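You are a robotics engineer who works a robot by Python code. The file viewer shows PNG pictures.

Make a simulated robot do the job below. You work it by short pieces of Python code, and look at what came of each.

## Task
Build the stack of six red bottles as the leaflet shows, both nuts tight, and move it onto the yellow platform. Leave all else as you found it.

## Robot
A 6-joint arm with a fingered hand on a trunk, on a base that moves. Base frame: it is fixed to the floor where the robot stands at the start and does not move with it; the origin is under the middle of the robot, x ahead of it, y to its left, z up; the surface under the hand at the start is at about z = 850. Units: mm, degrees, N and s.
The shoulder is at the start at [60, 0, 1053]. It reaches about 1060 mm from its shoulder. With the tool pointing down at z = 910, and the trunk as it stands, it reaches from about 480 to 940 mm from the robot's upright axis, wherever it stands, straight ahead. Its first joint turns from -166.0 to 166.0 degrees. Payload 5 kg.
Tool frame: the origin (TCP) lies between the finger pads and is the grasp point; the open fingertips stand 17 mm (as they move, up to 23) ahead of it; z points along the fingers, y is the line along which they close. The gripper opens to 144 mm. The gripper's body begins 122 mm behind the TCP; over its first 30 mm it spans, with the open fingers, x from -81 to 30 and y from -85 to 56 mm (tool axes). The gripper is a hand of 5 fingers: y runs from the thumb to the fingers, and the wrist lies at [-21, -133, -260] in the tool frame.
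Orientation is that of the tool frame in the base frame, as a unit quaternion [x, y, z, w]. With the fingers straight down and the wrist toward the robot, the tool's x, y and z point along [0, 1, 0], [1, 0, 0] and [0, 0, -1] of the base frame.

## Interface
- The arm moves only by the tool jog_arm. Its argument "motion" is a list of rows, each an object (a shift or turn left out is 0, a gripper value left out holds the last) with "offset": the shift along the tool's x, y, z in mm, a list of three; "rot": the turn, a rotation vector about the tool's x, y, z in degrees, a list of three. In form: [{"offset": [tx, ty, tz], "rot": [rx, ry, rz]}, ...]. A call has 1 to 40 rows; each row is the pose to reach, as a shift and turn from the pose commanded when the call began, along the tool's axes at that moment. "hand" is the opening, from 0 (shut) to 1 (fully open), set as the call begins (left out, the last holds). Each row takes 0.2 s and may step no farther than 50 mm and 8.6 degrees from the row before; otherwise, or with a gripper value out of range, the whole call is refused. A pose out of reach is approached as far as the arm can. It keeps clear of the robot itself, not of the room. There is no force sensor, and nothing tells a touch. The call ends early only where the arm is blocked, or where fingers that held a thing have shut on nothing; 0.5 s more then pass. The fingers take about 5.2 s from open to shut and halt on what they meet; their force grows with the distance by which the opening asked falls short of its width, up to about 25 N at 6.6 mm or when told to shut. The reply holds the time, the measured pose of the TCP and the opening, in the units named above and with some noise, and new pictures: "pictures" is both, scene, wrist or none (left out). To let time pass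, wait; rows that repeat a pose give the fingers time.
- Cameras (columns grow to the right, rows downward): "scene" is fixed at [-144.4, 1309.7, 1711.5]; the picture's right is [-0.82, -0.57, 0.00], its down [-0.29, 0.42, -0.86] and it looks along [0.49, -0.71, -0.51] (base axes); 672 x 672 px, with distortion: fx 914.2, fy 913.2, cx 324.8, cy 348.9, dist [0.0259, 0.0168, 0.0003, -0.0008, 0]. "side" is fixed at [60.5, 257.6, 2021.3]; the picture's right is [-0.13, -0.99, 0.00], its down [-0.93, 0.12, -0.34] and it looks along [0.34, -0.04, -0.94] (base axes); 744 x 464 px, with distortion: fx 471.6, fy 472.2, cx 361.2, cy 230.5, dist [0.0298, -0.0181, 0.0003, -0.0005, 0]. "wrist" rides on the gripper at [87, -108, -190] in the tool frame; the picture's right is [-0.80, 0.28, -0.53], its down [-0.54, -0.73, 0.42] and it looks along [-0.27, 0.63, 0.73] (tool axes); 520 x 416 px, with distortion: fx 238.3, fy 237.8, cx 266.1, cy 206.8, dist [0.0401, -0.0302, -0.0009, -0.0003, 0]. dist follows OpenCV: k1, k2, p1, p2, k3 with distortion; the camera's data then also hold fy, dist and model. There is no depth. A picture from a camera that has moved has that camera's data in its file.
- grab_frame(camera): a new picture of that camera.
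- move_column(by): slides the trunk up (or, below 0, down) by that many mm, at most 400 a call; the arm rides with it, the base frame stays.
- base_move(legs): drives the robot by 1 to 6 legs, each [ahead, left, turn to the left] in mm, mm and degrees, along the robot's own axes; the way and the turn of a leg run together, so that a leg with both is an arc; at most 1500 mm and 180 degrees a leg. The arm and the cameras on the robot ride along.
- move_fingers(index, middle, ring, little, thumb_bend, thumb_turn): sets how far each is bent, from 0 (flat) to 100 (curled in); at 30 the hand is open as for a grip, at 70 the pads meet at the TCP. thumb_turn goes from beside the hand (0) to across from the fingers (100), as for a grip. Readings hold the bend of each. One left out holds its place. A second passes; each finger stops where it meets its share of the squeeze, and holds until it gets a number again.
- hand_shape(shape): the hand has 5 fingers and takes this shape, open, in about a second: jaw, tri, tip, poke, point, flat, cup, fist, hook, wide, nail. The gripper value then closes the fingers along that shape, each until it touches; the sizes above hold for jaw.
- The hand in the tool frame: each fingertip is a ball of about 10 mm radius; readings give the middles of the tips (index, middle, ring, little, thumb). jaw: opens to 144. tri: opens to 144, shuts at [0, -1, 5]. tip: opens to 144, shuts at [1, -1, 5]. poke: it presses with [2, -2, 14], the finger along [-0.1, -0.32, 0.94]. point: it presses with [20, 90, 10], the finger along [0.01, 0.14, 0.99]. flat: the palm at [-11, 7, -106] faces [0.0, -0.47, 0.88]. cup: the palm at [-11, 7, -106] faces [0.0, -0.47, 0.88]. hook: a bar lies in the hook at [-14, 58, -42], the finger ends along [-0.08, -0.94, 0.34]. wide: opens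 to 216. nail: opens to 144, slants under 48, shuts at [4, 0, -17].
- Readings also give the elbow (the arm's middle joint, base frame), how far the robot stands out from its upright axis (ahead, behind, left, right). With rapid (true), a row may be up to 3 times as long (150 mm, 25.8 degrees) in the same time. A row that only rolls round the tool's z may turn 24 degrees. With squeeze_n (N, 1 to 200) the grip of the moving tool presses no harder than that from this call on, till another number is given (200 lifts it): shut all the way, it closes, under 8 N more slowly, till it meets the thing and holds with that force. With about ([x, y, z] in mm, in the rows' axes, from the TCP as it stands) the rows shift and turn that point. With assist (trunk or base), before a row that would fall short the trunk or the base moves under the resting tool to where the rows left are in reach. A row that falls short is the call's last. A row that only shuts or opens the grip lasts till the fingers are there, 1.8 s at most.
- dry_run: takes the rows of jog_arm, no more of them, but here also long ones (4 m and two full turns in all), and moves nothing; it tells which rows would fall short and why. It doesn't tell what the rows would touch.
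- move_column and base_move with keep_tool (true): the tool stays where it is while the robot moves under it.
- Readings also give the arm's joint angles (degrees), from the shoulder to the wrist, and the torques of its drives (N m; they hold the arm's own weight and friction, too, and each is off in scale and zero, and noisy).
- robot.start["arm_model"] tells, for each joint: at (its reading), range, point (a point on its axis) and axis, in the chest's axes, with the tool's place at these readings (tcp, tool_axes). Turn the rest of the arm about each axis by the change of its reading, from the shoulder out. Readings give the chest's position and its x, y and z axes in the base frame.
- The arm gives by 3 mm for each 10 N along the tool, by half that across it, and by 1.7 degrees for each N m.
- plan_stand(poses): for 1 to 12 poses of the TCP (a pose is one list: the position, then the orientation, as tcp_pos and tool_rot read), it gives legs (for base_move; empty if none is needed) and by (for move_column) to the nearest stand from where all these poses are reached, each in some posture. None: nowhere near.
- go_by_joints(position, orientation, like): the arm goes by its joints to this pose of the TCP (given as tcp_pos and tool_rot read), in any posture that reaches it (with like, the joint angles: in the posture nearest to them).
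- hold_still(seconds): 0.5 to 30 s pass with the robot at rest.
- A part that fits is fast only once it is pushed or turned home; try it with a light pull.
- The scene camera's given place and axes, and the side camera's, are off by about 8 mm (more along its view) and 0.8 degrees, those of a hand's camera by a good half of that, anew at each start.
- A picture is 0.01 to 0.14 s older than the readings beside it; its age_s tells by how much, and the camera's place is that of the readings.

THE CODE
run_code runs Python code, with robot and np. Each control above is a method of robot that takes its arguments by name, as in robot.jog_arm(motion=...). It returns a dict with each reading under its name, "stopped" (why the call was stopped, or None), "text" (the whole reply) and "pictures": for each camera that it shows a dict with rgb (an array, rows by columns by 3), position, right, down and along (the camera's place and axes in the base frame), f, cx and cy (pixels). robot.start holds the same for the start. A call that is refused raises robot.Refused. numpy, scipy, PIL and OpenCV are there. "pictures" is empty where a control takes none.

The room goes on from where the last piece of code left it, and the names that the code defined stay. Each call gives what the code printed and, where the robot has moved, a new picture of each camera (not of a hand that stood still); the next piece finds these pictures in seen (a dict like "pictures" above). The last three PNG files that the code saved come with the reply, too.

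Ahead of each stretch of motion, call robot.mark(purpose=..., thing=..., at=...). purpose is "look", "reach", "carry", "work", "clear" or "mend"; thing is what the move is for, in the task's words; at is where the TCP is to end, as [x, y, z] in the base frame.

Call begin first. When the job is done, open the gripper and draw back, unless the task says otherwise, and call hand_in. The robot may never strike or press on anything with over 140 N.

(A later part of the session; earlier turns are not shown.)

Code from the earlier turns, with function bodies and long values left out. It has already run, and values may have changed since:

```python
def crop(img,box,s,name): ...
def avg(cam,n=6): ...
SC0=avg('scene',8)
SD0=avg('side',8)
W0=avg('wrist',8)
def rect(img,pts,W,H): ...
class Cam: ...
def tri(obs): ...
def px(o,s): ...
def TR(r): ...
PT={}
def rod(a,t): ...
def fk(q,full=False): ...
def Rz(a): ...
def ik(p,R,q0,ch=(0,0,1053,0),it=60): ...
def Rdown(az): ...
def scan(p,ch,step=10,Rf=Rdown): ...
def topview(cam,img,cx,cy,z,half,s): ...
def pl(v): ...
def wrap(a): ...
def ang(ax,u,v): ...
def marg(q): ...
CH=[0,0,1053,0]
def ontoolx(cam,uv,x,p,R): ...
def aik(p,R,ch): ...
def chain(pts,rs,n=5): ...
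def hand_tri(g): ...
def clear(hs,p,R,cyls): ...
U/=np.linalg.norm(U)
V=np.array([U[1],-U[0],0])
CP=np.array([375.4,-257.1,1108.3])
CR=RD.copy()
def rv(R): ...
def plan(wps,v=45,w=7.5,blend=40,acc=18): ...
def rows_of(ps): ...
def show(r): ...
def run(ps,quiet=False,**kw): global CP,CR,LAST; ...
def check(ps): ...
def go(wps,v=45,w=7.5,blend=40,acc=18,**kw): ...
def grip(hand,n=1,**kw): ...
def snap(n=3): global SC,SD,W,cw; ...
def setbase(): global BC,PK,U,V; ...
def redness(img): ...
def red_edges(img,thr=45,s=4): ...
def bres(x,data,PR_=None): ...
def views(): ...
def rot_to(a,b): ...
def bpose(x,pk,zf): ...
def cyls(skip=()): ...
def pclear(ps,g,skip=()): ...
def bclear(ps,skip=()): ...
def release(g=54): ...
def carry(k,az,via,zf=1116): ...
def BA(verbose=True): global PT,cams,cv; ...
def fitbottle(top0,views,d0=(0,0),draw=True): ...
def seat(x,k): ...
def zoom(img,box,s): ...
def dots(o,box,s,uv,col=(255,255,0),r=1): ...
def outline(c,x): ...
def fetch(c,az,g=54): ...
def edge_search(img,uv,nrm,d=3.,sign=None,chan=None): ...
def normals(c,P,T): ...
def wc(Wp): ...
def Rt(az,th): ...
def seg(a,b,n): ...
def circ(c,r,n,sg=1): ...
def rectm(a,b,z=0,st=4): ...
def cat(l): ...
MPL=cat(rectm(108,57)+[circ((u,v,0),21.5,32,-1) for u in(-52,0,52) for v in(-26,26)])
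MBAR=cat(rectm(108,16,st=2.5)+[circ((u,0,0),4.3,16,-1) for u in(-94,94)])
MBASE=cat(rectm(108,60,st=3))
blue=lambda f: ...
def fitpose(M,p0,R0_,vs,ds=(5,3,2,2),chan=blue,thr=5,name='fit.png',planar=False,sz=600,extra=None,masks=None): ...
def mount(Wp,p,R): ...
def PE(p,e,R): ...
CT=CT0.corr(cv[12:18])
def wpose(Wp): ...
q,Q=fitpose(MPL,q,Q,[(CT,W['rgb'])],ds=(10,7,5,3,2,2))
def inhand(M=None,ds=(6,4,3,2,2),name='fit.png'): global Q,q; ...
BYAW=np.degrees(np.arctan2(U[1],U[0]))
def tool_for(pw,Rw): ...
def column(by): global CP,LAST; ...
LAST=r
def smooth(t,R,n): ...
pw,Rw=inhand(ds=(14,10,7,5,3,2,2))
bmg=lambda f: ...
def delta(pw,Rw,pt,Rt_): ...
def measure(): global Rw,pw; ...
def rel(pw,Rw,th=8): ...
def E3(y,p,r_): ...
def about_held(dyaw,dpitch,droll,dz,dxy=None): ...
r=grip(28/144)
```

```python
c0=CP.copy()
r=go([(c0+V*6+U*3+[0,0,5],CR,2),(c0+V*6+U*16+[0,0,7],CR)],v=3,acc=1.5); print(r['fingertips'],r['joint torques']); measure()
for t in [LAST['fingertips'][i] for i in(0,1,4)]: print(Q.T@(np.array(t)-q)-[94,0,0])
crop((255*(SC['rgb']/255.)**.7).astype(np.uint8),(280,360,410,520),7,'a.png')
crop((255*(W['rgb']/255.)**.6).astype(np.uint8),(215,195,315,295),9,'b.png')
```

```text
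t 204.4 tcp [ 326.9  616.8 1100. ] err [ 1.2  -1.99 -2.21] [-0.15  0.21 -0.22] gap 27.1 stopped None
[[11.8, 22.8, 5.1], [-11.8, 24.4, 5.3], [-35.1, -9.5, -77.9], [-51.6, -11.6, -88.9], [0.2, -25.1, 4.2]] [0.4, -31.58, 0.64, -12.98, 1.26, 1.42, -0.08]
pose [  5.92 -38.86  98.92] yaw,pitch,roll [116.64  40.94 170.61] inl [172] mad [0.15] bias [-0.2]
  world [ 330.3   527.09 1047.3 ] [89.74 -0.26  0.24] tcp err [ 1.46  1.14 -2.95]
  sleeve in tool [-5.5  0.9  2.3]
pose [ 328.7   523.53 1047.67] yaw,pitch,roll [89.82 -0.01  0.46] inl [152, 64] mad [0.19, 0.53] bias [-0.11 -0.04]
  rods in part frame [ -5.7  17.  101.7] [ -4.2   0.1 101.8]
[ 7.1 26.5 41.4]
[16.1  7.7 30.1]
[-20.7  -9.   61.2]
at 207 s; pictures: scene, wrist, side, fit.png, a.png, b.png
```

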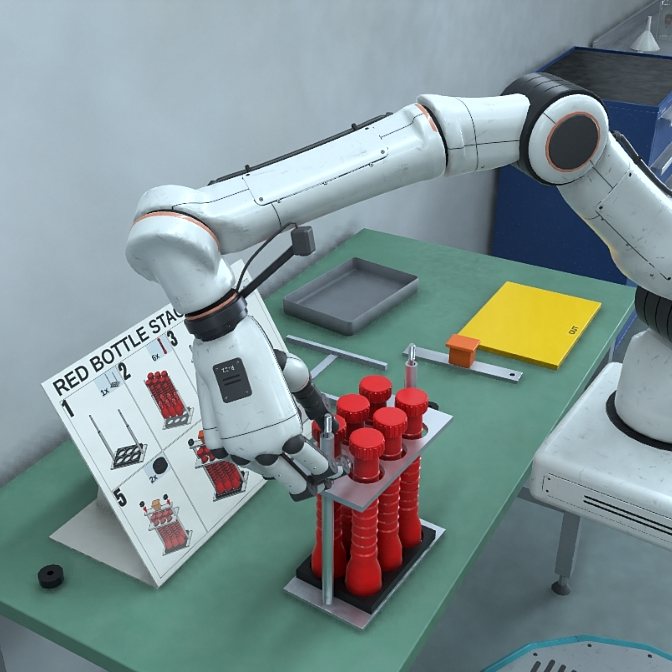

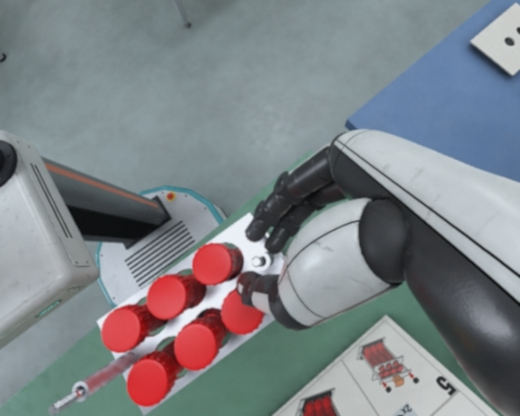

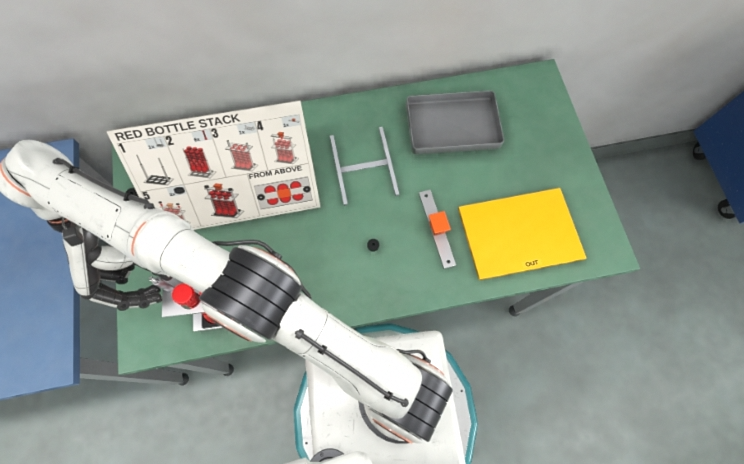

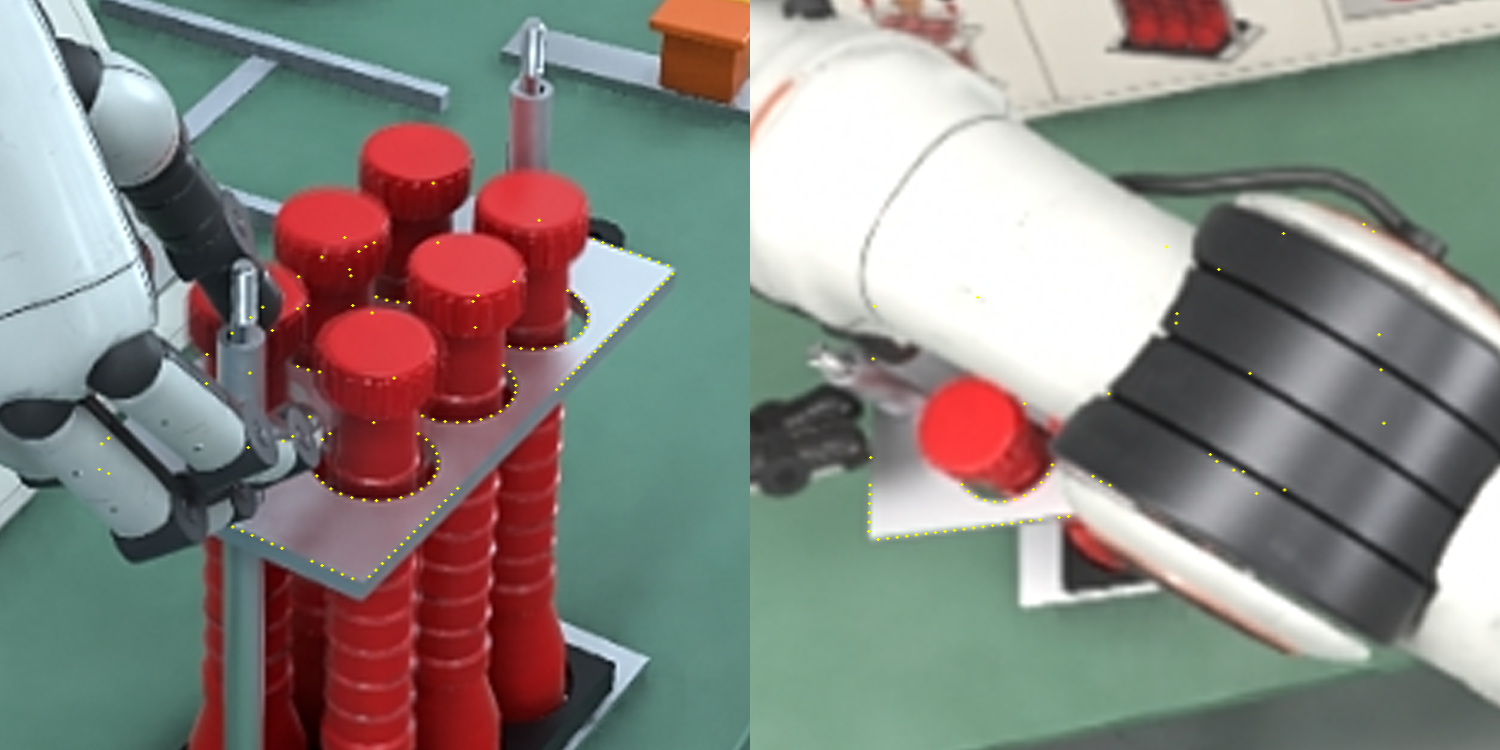

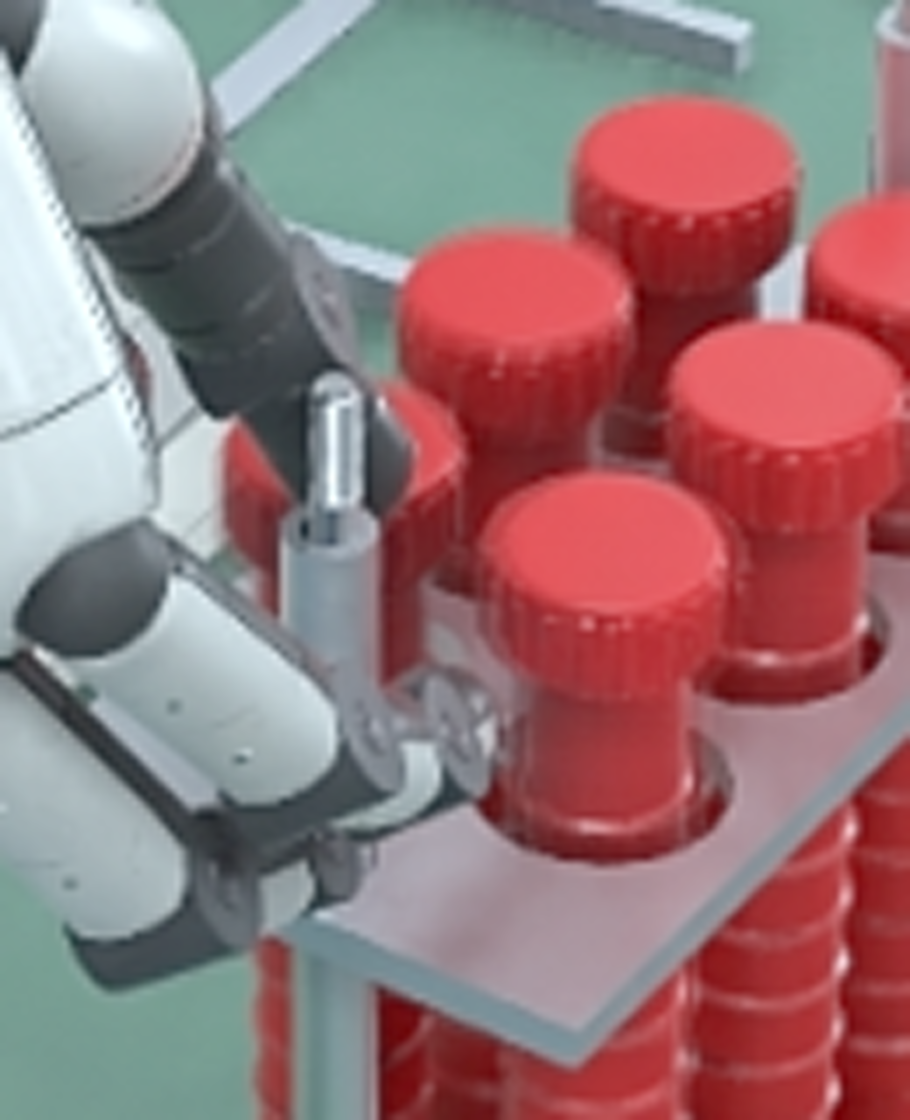

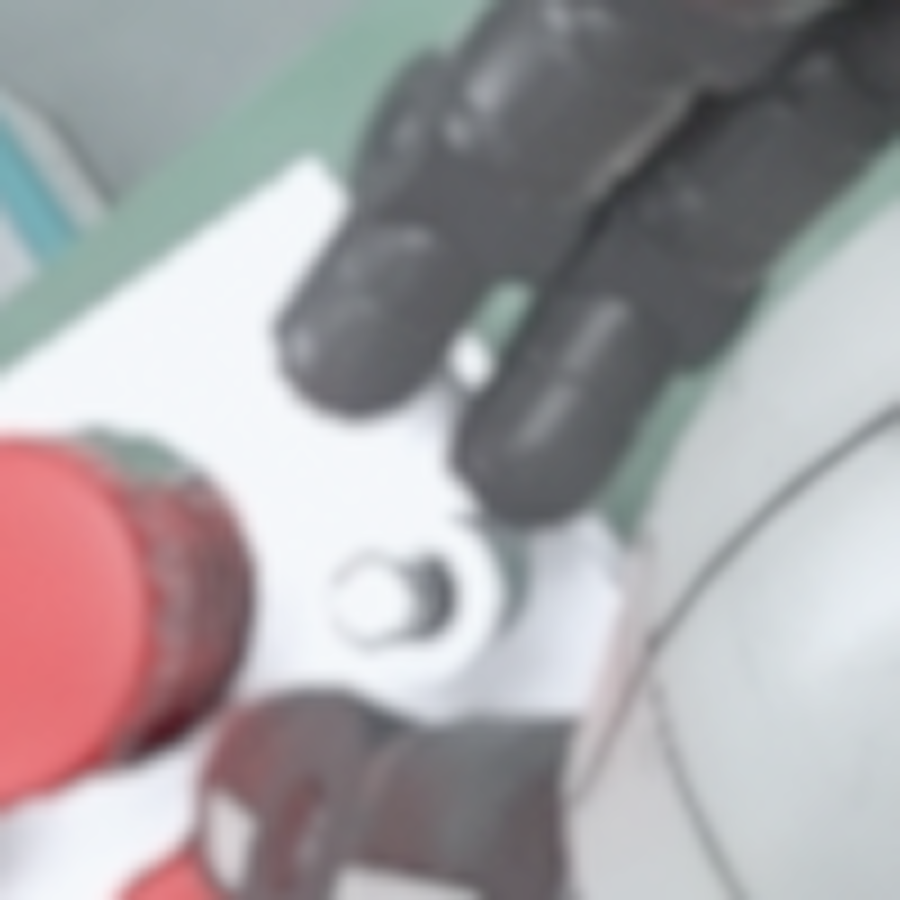

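```python
measure()
for t in [LAST['fingertips'][i] for i in(0,1,4)]: print(Q.T@(np.array(t)-q)-[94,0,0])
crop((255*(SC['rgb']/255.)**.7).astype(np.uint8),(270,330,470,640),4,'a.png')
# plan the bar pick
bp,bR=fitpose(MBAR,(PT['barN']+PT['barF'])/2,Rz(7.8),[(cams['scene'],SC0['rgb']),(cams['side'],SD0['rgb']),(cams['w0'],W0['rgb'])],name='b.png',sz=500)
print([np.round(bR.T@(PT[k]-bp),1) for k in('h_FL','h_FR','h_NR','h_NL','bar_FL','bar_FR')])
for nm,p in [('bar',[458,3,885]),('nut1',[430,174,868]),('nut2',[647,784,868]),('rodL',[329,617,1135]),('rodR',[328,429,1135]),('top',[329,523,1180]),('plat',[419,-210,1150])]:
    print(nm)
    for ch in(CH,[0,171,1053,0],[0,171,950,0],[0,270,1053,0]):
        print('  ',ch,[(az,int(marg(s[0]))) for az in range(-180,211,30) for s in [aik(p,Rdown(az),ch)] if s and marg(s[0])>0])
```

```text
pose [  5.91 -38.86  98.93] yaw,pitch,roll [116.64  40.95 170.63] inl [173] mad [0.12] bias [-0.2]
  world [ 330.31  527.09 1047.28] [89.73 -0.27  0.25] tcp err [ 1.46  1.14 -2.95]
  sleeve in tool [-5.5  0.9  2.3]
pose [ 328.72  523.4  1047.65] yaw,pitch,roll [89.82  0.02  0.41] inl [146, 64] mad [0.2, 0.56] bias [-0.12 -0.04]
  rods in part frame [ -5.6  17.  101.7] [ -4.1   0.  101.8]
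[ 7.1 26.5 41.4]
[16.1  7.7 30.1]
[-20.7  -9.   61.2]
pose [457.68   3.   858.35] yaw,pitch,roll [ 7.77 -0.22  0.02] inl [176, 191, 177] mad [0.13, 0.08, 0.09] bias [0.01 0.04 0.17]
[array([25.8, 19.9, 43.1]), array([ 24.6, -20.7,  43.1]), array([-26.7, -19. ,  43.4]), array([-25.1,  20.5,  43.4]), array([108.5,  15.5,   0. ]), array([107.9, -16.1,   0.1])]
bar
   [0, 171, 1168, 0] [(-180, 30), (-150, 38), (-120, 26), (-90, 13), (-60, 3), (0, 4), (30, 15), (60, 18), (90, 3), (150, 15), (180, 30), (210, 38)]
   [0, 171, 1053, 0] [(-180, 40), (-150, 39), (-120, 27), (-90, 15), (-60, 5), (-30, 2), (0, 6), (30, 17), (60, 26), (90, 5), (120, 1), (150, 22), (180, 40), (210, 39)]
   [0, 171, 950, 0] [(-180, 34), (-150, 45), (-120, 33), (-90, 22), (-60, 12), (-30, 9), (0, 13), (30, 23), (60, 31), (90, 4), (120, 6), (150, 31), (180, 34), (210, 45)]
   [0, 270, 1053, 0] [(-180, 49), (-150, 44), (-120, 31), (-90, 19), (-60, 11), (-30, 10), (0, 17), (30, 29), (60, 21), (120, 11), (150, 33), (180, 49), (210, 44)]
nut1
   [0, 171, 1168, 0] [(-180, 15), (-150, 27), (-120, 24), (-90, 13), (-60, 1), (60, 8), (90, 10), (150, 1), (180, 15), (210, 27)]
   [0, 171, 1053, 0] [(-180, 22), (-150, 33), (-120, 25), (-90, 14), (-60, 2), (60, 9), (90, 18), (150, 4), (180, 22), (210, 33)]
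   [0, 171, 950, 0] [(-180, 32), (-150, 39), (-120, 30), (-90, 20), (-60, 9), (-30, 1), (30, 5), (60, 15), (90, 22), (150, 10), (180, 32), (210, 39)]
   [0, 270, 1053, 0] [(-180, 31), (-150, 32), (-120, 22), (-90, 10), (30, 5), (60, 17), (90, 9), (150, 14), (180, 31), (210, 32)]
nut2
   [0, 171, 1168, 0] [(0, 37), (30, 52), (60, 47)]
   [0, 171, 1053, 0] [(0, 35), (30, 51), (60, 46)]
   [0, 171, 950, 0] [(0, 17), (30, 42), (60, 36)]
   [0, 270, 1053, 0] [(-30, 45), (0, 67), (30, 70), (60, 69), (90, 49)]
rodL
   [0, 171, 1168, 0] [(-150, 15), (-120, 4), (-90, 19), (-60, 41), (-30, 49), (0, 36), (30, 27), (60, 26), (90, 32), (120, 44), (150, 28), (210, 15)]
   [0, 171, 1053, 0] [(-60, 17), (-30, 48), (0, 48), (30, 40), (60, 39), (90, 45), (120, 57), (150, 28)]
   [0, 171, 950, 0] [(-30, 29), (0, 60), (30, 56), (60, 55), (90, 61), (120, 56), (150, 22)]
   [0, 270, 1053, 0] [(-180, 5), (-60, 29), (-30, 44), (0, 34), (30, 28), (60, 28), (90, 35), (120, 46), (150, 17), (180, 5)]
rodR
   [0, 171, 1168, 0] [(-180, 2), (-150, 28), (-120, 31), (-90, 39), (-60, 29), (-30, 18), (0, 9), (30, 5), (60, 7), (90, 15), (120, 25), (150, 8), (180, 2), (210, 28)]
   [0, 171, 1053, 0] [(-180, 13), (-90, 12), (-60, 34), (-30, 32), (0, 24), (30, 20), (60, 22), (90, 29), (120, 38), (150, 5), (180, 13)]
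   [0, 171, 950, 0] [(-60, 9), (-30, 40), (0, 40), (30, 36), (60, 38), (90, 45), (120, 37)]
   [0, 270, 1053, 0] [(-180, 6), (-120, 1), (-90, 20), (-60, 30), (-30, 21), (0, 16), (30, 15), (60, 18), (90, 26), (120, 20), (180, 6)]
top
   [0, 171, 1168, 0] [(-150, 14), (-120, 9), (-90, 22), (-60, 42), (-30, 36), (0, 26), (30, 20), (60, 20), (90, 27), (120, 38), (150, 19), (210, 14)]
   [0, 171, 1053, 0] [(-60, 17), (-30, 46), (0, 41), (30, 35), (60, 36), (90, 42), (120, 52), (150, 16)]
   [0, 171, 950, 0] [(-30, 27), (0, 57), (30, 53), (60, 53), (90, 60), (120, 42), (150, 5)]
   [0, 270, 1053, 0] [(-60, 25), (-30, 38), (0, 30), (30, 27), (60, 29), (90, 35), (120, 37), (150, 1)]
plat
   [0, 171, 1168, 0] [(-180, 26), (-150, 51), (-120, 43), (-90, 32), (-60, 28), (-30, 30), (0, 40), (30, 42), (60, 11), (90, 8), (150, 2), (180, 26), (210, 51)]
   [0, 171, 1053, 0] [(-150, 31), (-120, 57), (-90, 46), (-60, 41), (-30, 44), (0, 53), (30, 44), (60, 6), (210, 31)]
   [0, 171, 950, 0] [(-120, 43), (-90, 63), (-60, 58), (-30, 61), (0, 66), (30, 37)]
   [0, 270, 1053, 0] [(-150, 32), (-120, 65), (-90, 58), (-60, 54), (-30, 59), (0, 72), (30, 39), (210, 32)]
at 207 s; pictures: fit.png, a.png, b.png
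```

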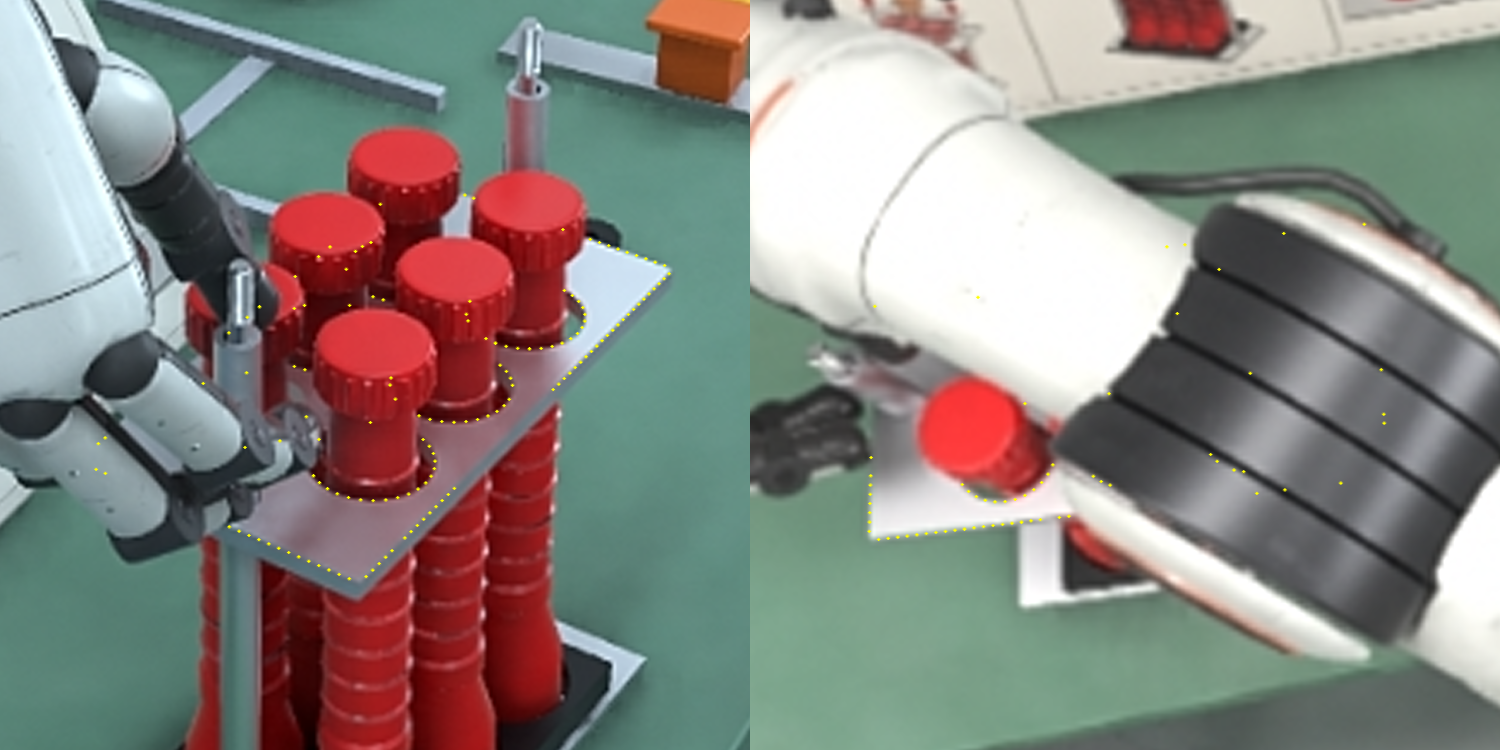

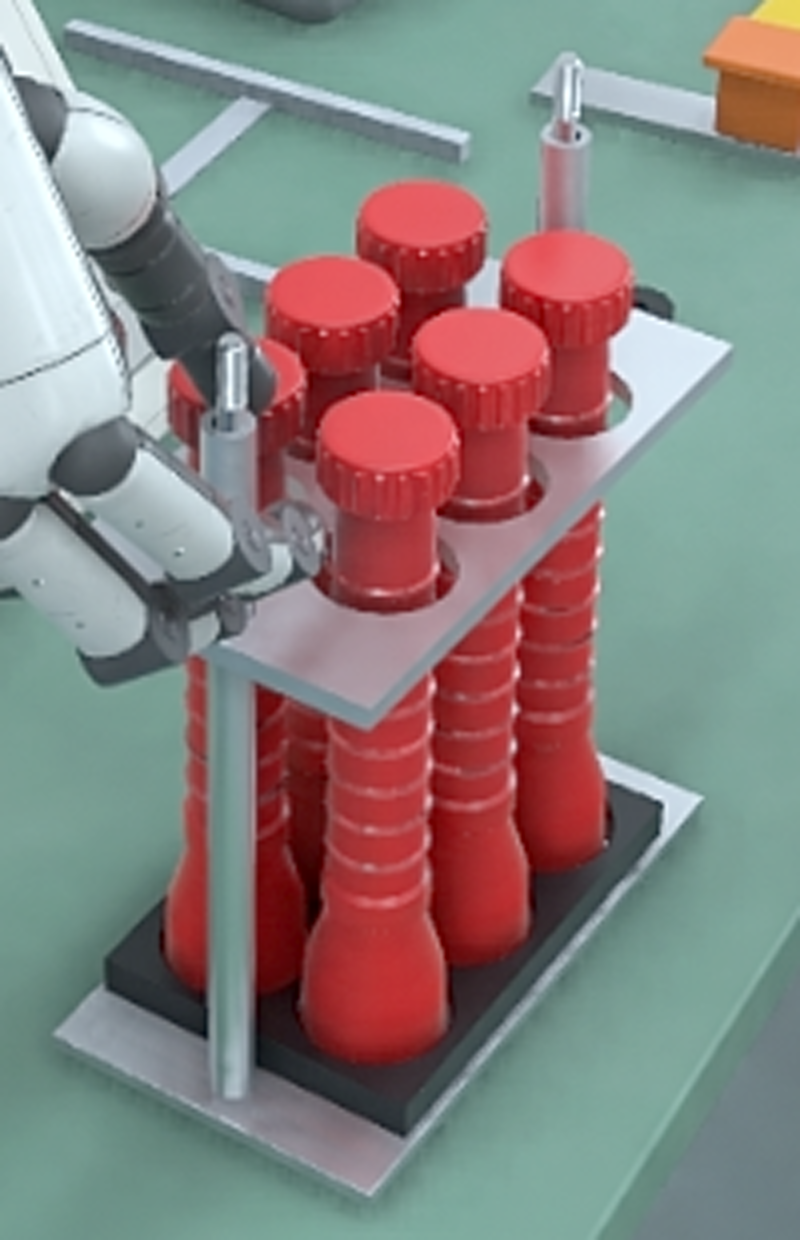

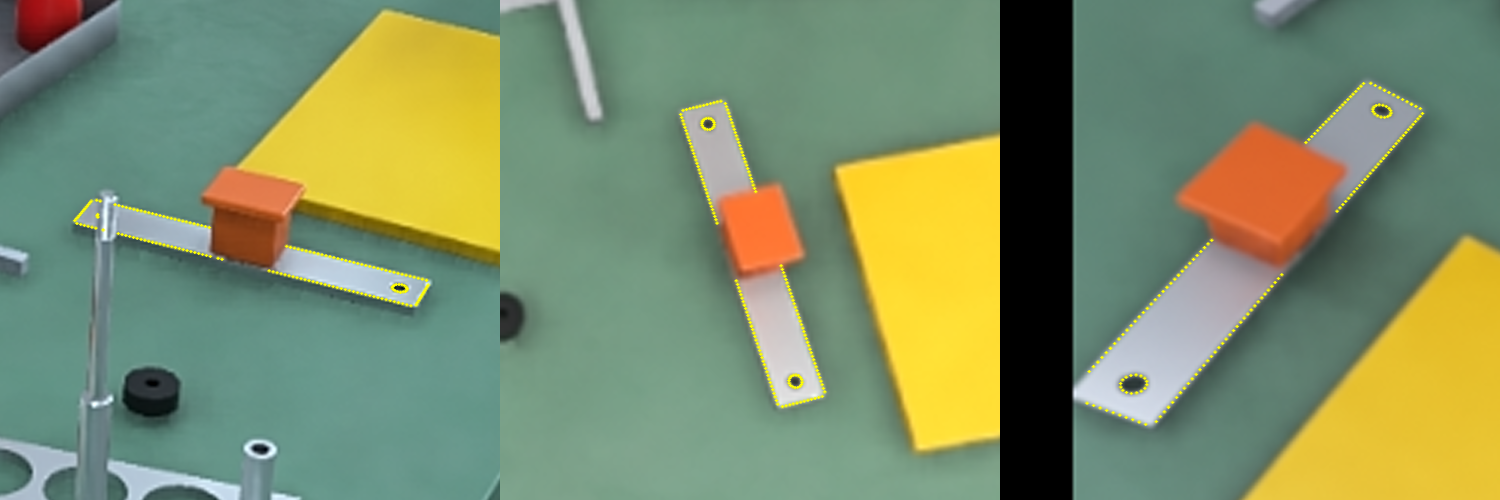

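```python
W23=W
robot.mark(purpose='clear',thing='plate with six holes',at=(CP+[0,0,110]).tolist())
c0=CP.copy()
r=go([(c0+[-1,2.2,10],CR,4),(c0+[-1,2.5,112],CR)],v=16,acc=4); print(r['fingertips'])
Rb=Rdown(7.77-90); TB=np.r_[bp[:2],883.5]
ps=plan([([385,540,1245],Rdown(70),60),([480,300,1240],Rdown(-10),100),([TB[0],TB[1]+10,1130],Rdown(-72),90),(TB+[0,0,55],Rb)],v=42,acc=12)
print(len(ps),check(ps)); print(np.array([np.r_[p,aik(p,R_,CH)[0]] for p,R_ in ps])[::2])
print(robot.dry_run(motion=rows_of(ps[:40]))['text'])
```

```text
t 209.0 tcp [ 324.9  620.5 1214.8] err [ 0.2  -0.79  0.59] [ 0.09  0.16 -0.22] gap 27.2 stopped None
[[11.9, 22.6, 6.8], [-11.8, 24.4, 5.3], [-35.1, -9.5, -77.9], [-51.6, -11.6, -88.9], [0.2, -25.1, 4.2]]
36 10.845200768700067
[[ 325.9  619.7 1214.8  -53.9   37.5   51.9  -37.3  140.9 -108.5]
 [ 334.   608.7 1219.   -51.4   29.7   61.7  -26.3  125.7  -96.7]
 [ 347.6  590.4 1225.9  -47.4   17.8   76.1  -14.2  105.7  -83.3]
 [ 361.4  571.5 1232.8  -43.5    6.6   89.1   -5.1   88.3  -73.1]
 [ 374.2  551.6 1238.1  -40.1   -4.2  101.4    2.7   72.   -64.3]
 [ 388.6  525.4 1242.2  -37.2  -13.1  111.2    6.3   59.1  -54.1]
 [ 407.5  483.2 1243.8  -34.7  -17.7  114.9   -1.2   55.7  -37.6]
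 [ 424.5  440.1 1242.9  -32.4  -21.2  117.9  -10.7   54.1  -20.4]
 [ 441.6  397.1 1242.   -30.3  -23.2  119.6  -21.2   55.    -3.5]
 [ 456.8  353.5 1239.6  -28.2  -24.   120.5  -31.7   57.8   12.1]
 [ 467.5  308.9 1233.3  -26.   -24.1  121.4  -41.    62.    26. ]
 [ 473.9  245.9 1217.8  -20.3  -24.4  123.8  -46.9   64.6   36.1]
 [ 470.7  180.3 1194.1  -13.7  -24.2  127.   -51.7   66.2   45.9]
 [ 465.6  115.2 1169.2   -6.4  -22.1  128.9  -55.4   67.1   55.2]
 [ 460.9   53.5 1137.5    0.9  -17.3  129.7  -58.7   67.2   65.8]
 [ 457.9   13.3 1073.7    5.8   -9.9  132.7  -61.8   60.8   79.7]
 [ 457.7    5.9  993.5    6.2    0.3  135.8  -67.5   53.4   98. ]
 [ 457.7    3.4  945.5    6.2    7.6  136.2  -72.    49.9  109.7]]
would fall short: row 29, 30, 31, 32, 33, 34, 35, 36 (row 29: joint 6 at its end (1 is at the shoulder); short by 15.0 mm and 152.0 degrees; another posture of the arm reaches the last pose; with assist the robot looks for a place from which the rows are in reach)
fingertips at the last pose, as now bent (base frame): [[472.0, -19.0, 933.0], [448.0, -23.0, 933.0], [421.0, 8.0, 1017.0], [404.0, 7.0, 1027.0], [453.0, 27.0, 935.0]]
at 209 s; pictures: scene, wrist, side
```

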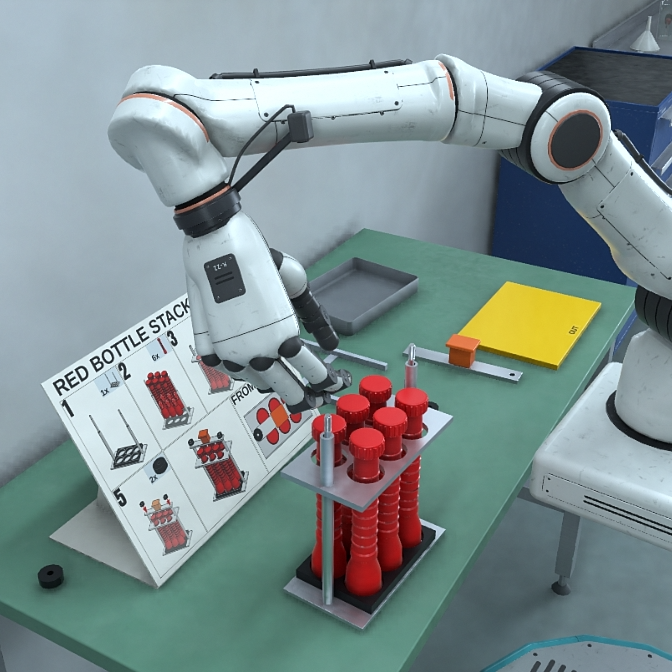

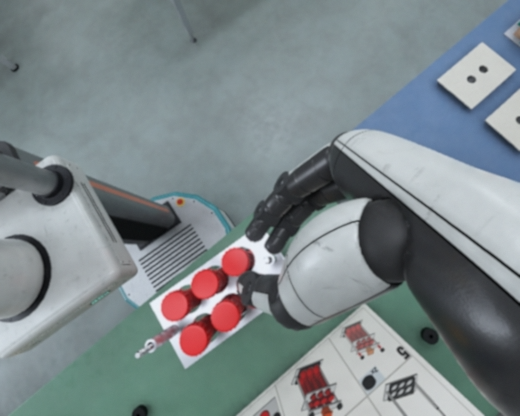

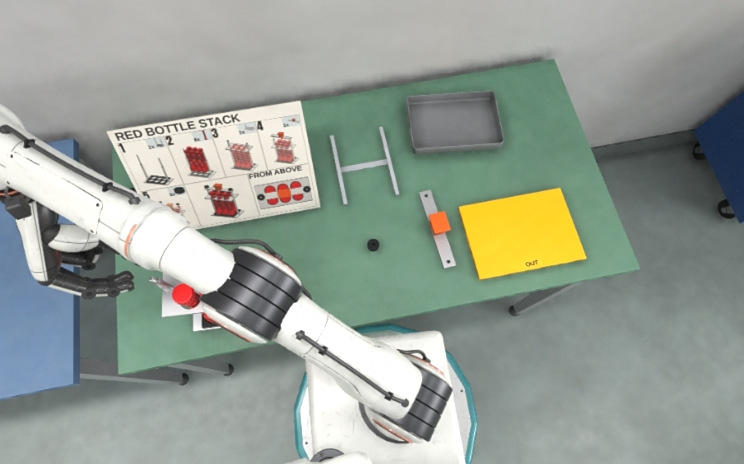

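```python
def rows_of(ps):
    out=[];last=np.zeros(3)
    for p,R in ps:
        v=rv(CR.T@R); a=np.linalg.norm(v)
        if a>1e-6:
            v2=v*(1-360/a)
            if np.linalg.norm(v2-last)<np.linalg.norm(v-last): v=v2
        last=v; out.append(dict(offset=(CR.T@(p-CP)).tolist(),rot=v.tolist()))
    return out
d=robot.dry_run(motion=rows_of(ps[:40]))['text']; print(d); assert d.startswith('every row')
robot.mark(purpose='reach',thing='bar with the orange handle',at=TB.tolist())
r=run(ps,hand=56/144); print(r['fingertips'],r['joint angles']); snap(5); SC24,SD24,W24=SC,SD,W
b1,B1=fitpose(MBAR,bp,bR,views()[2:],planar=True,name=None)
sp,sR=fitpose(MPL,pw,Rw,views()[:2],ds=(3,2,2),thr=3,sz=750)
fitpose(MBASE,np.r_[sp[:2],858.6],Rz(89.8),views()[:2],name=None)
crop(SC['rgb'],(270,330,470,530),5,'a.png'); crop(SD['rgb'],(130,230,300,350),7,'b.png')
```

```text
every row is in reach
fingertips at the last pose, as now bent (base frame): [[472.0, -19.0, 933.0], [448.0, -23.0, 933.0], [421.0, 8.0, 1017.0], [404.0, 7.0, 1027.0], [453.0, 27.0, 935.0]]
t 217.4 tcp [455.2   2.6 937.9] err [-2.48 -0.4  -0.6 ] [-0.11 -0.12  0.03] gap 54.5 stopped None
[[11.7, 37.5, 6.1], [-11.7, 38.4, 5.6], [-35.1, -9.5, -77.9], [-51.6, -11.6, -88.9], [0.1, -39.0, 4.4]] [6.2, 8.2, 0.0, 136.9, -73.2, 49.4, 111.9]
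pose [455.96   3.51 858.35] yaw,pitch,roll [ 7.67 -0.22  0.02] inl [110] mad [0.12] bias [0.18]
pose [ 329.08  523.35 1047.93] yaw,pitch,roll [89.75  0.06 -0.36] inl [201, 233] mad [0.17, 0.14] bias [-0.15  0.06]
pose [329.42 523.25 859.09] yaw,pitch,roll [90.34 -0.05 -0.32] inl [140, 146] mad [0.08, 0.13] bias [-0.02 -0.09]
at 217 s; pictures: scene, wrist, side, fit.png, a.png, b.png
```

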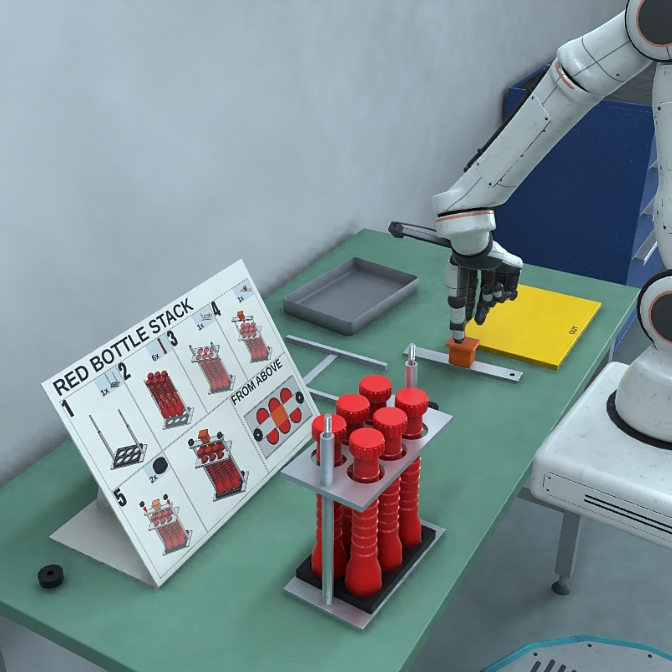

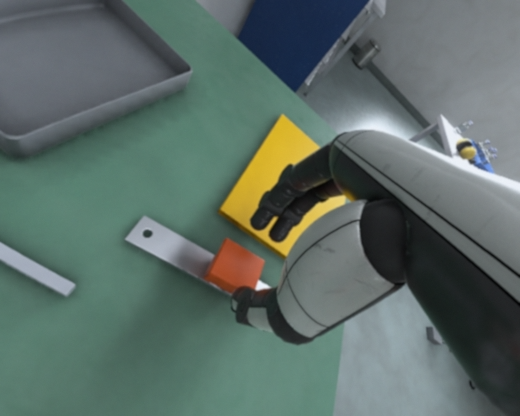

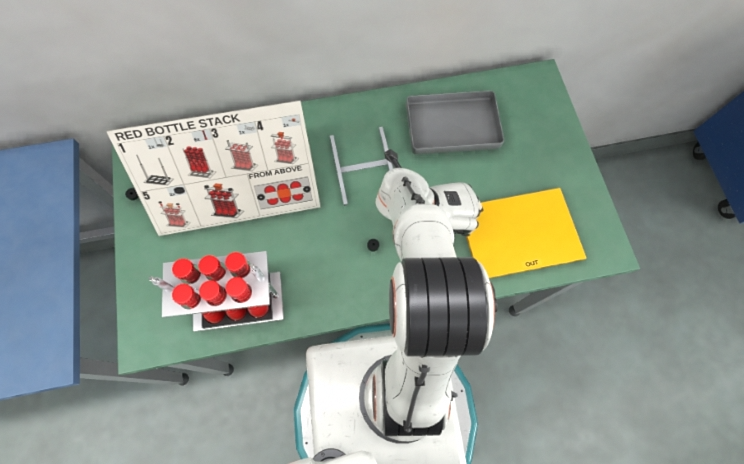

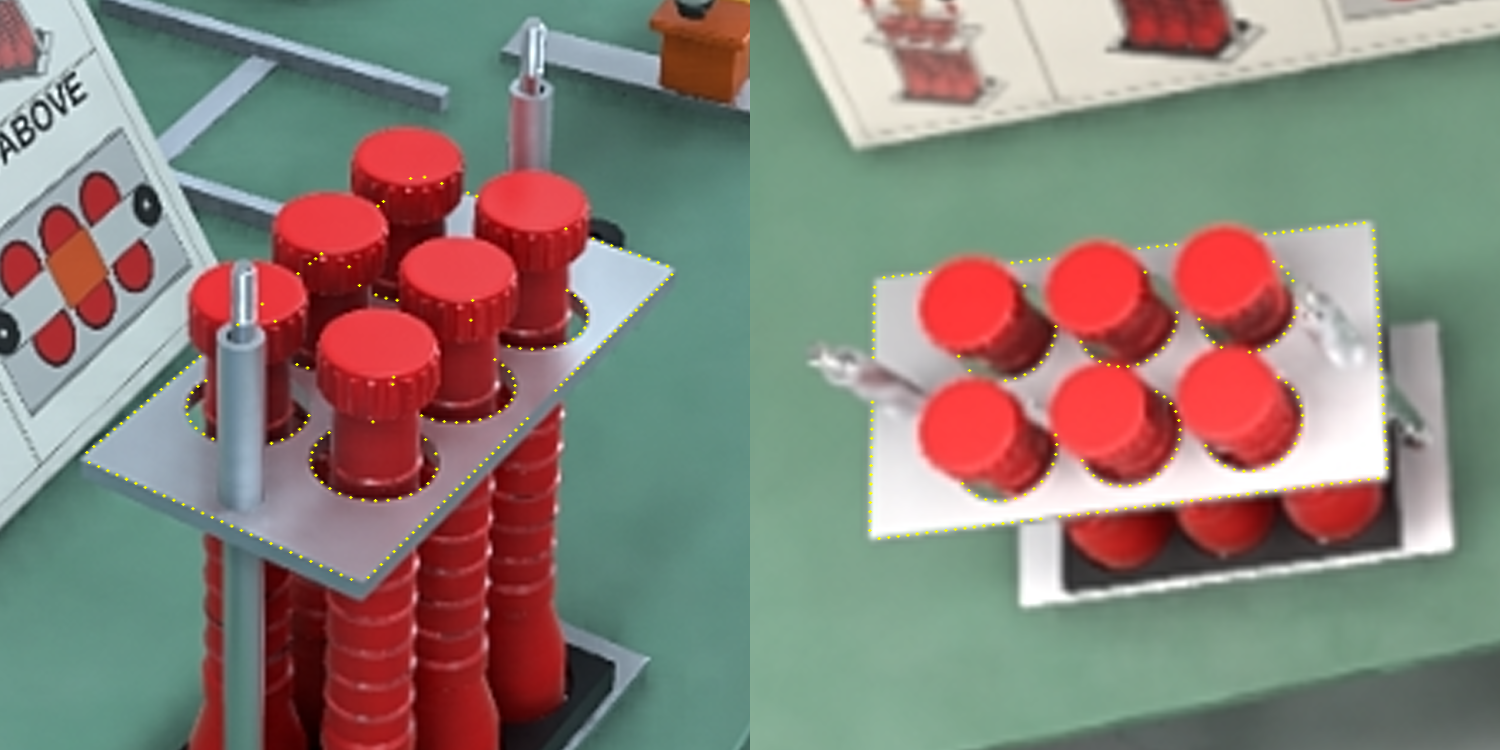

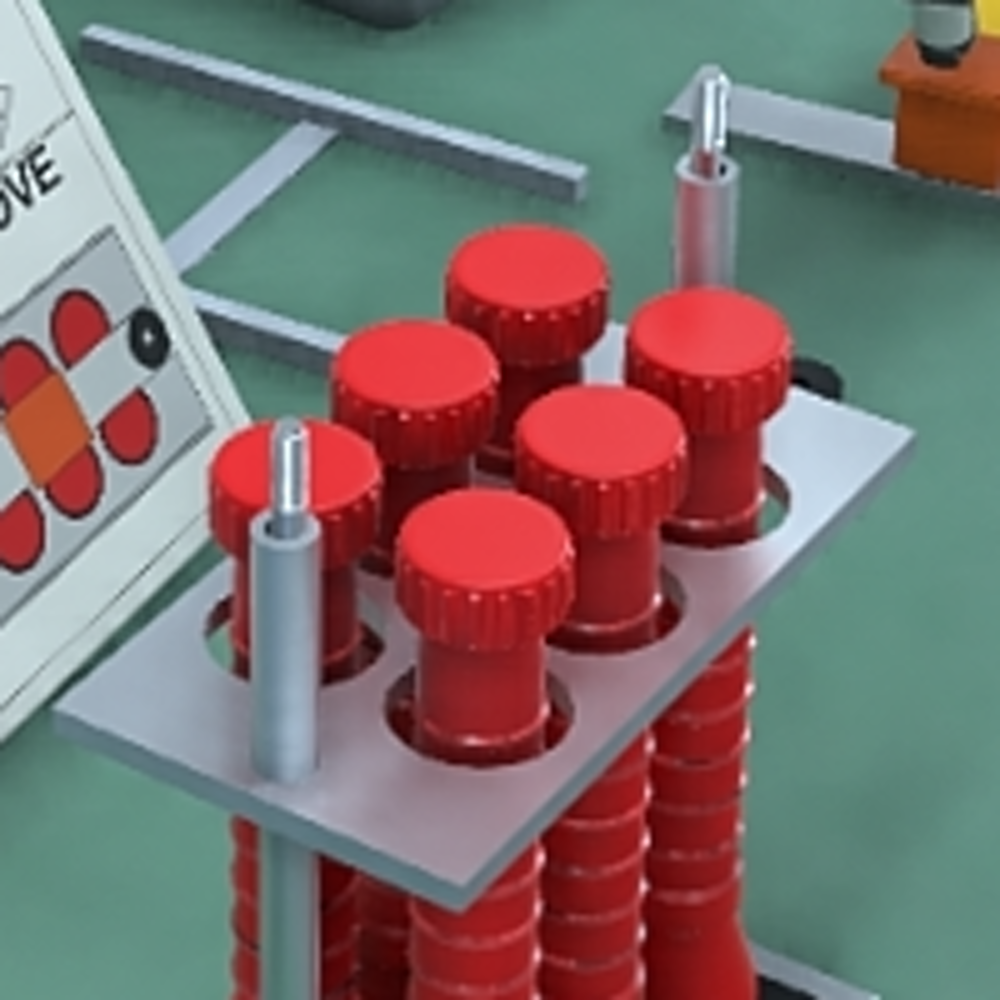

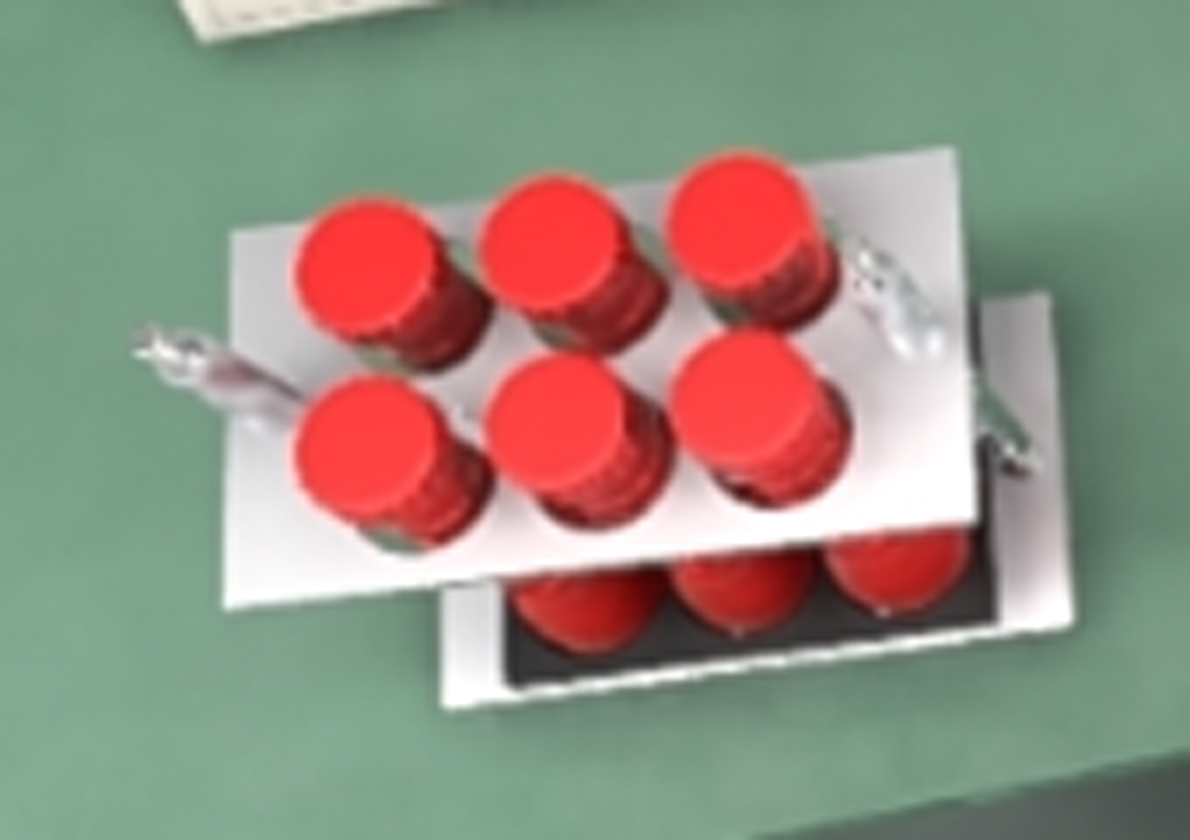

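```python
def setstack(c,yaw):
    global BYAW
    BYAW=yaw
    for k,u in(('rodL_top',94),('rodR_top',-94)): PT[k]=np.r_[c,1142]+Rz(yaw)@[u,0,0]
    setbase()
setstack([329.15,522.95],90.4); print(PT['rodL_top'],PT['rodR_top'])
K=px((270,330),5); print(cams['scene'].proj(PT['rodL_top']),K(289,425),cams['scene'].proj(PT['rodR_top']),K(712,74))
p,R=wpose(W); print(p,R.T@(b1-p))
r=go([(TB+[.3,.4,0],Rb)],v=16,acc=5); print(r['fingertips'])
r=grip(0,squeeze_n=18); print(r['fingertips'],r['joint torques']); snap(2)
p,R=wpose(W); q,Q=fitpose(MBAR,R.T@(b1-p),R.T@B1,[(CT,W['rgb'])])
crop((255*(SC['rgb']/255.)**.7).astype(np.uint8),(400,270,530,400),7,'a.png')
crop((255*(W['rgb']/255.)**.7).astype(np.uint8),(195,175,315,315),7,'b.png')
```

```text
[ 328.5  616.9 1142. ] [ 329.8  429.  1142. ]
[327.2 414.7] [327.4 414.6] [411.5 343.6] [412.  344.4]
[453.5   2.6 937. ] [ 2.4 -0.9 78.6]
t 219.1 tcp [457.8   4.  882.2] err [-0.18  0.6  -1.3 ] [-0.11 -0.01  0.14] gap 54.5 stopped None
[[11.7, 37.5, 6.1], [-11.7, 38.4, 5.6], [-35.1, -9.5, -77.9], [-51.6, -11.6, -88.9], [0.1, -39.0, 4.4]]
t 221.0 tcp [457.6   3.8 882.2] err [-0.38  0.4  -1.3 ] [-0.23 -0.02  0.14] gap 26.7 stopped None
[[12.9, 21.9, 4.0], [-12.9, 21.5, 5.6], [-35.5, -10.3, -85.0], [-50.2, -9.3, -93.9], [0.3, -24.6, 4.0]] [0.26, -18.96, 0.62, -8.69, -0.86, 1.09, 0.06]
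pose [-0.81 -1.   23.53] yaw,pitch,roll [   0.36    0.08 -179.86] inl [108] mad [0.09] bias [-0.03]
at 221 s; pictures: scene, wrist, side, fit.png, a.png, b.png
```

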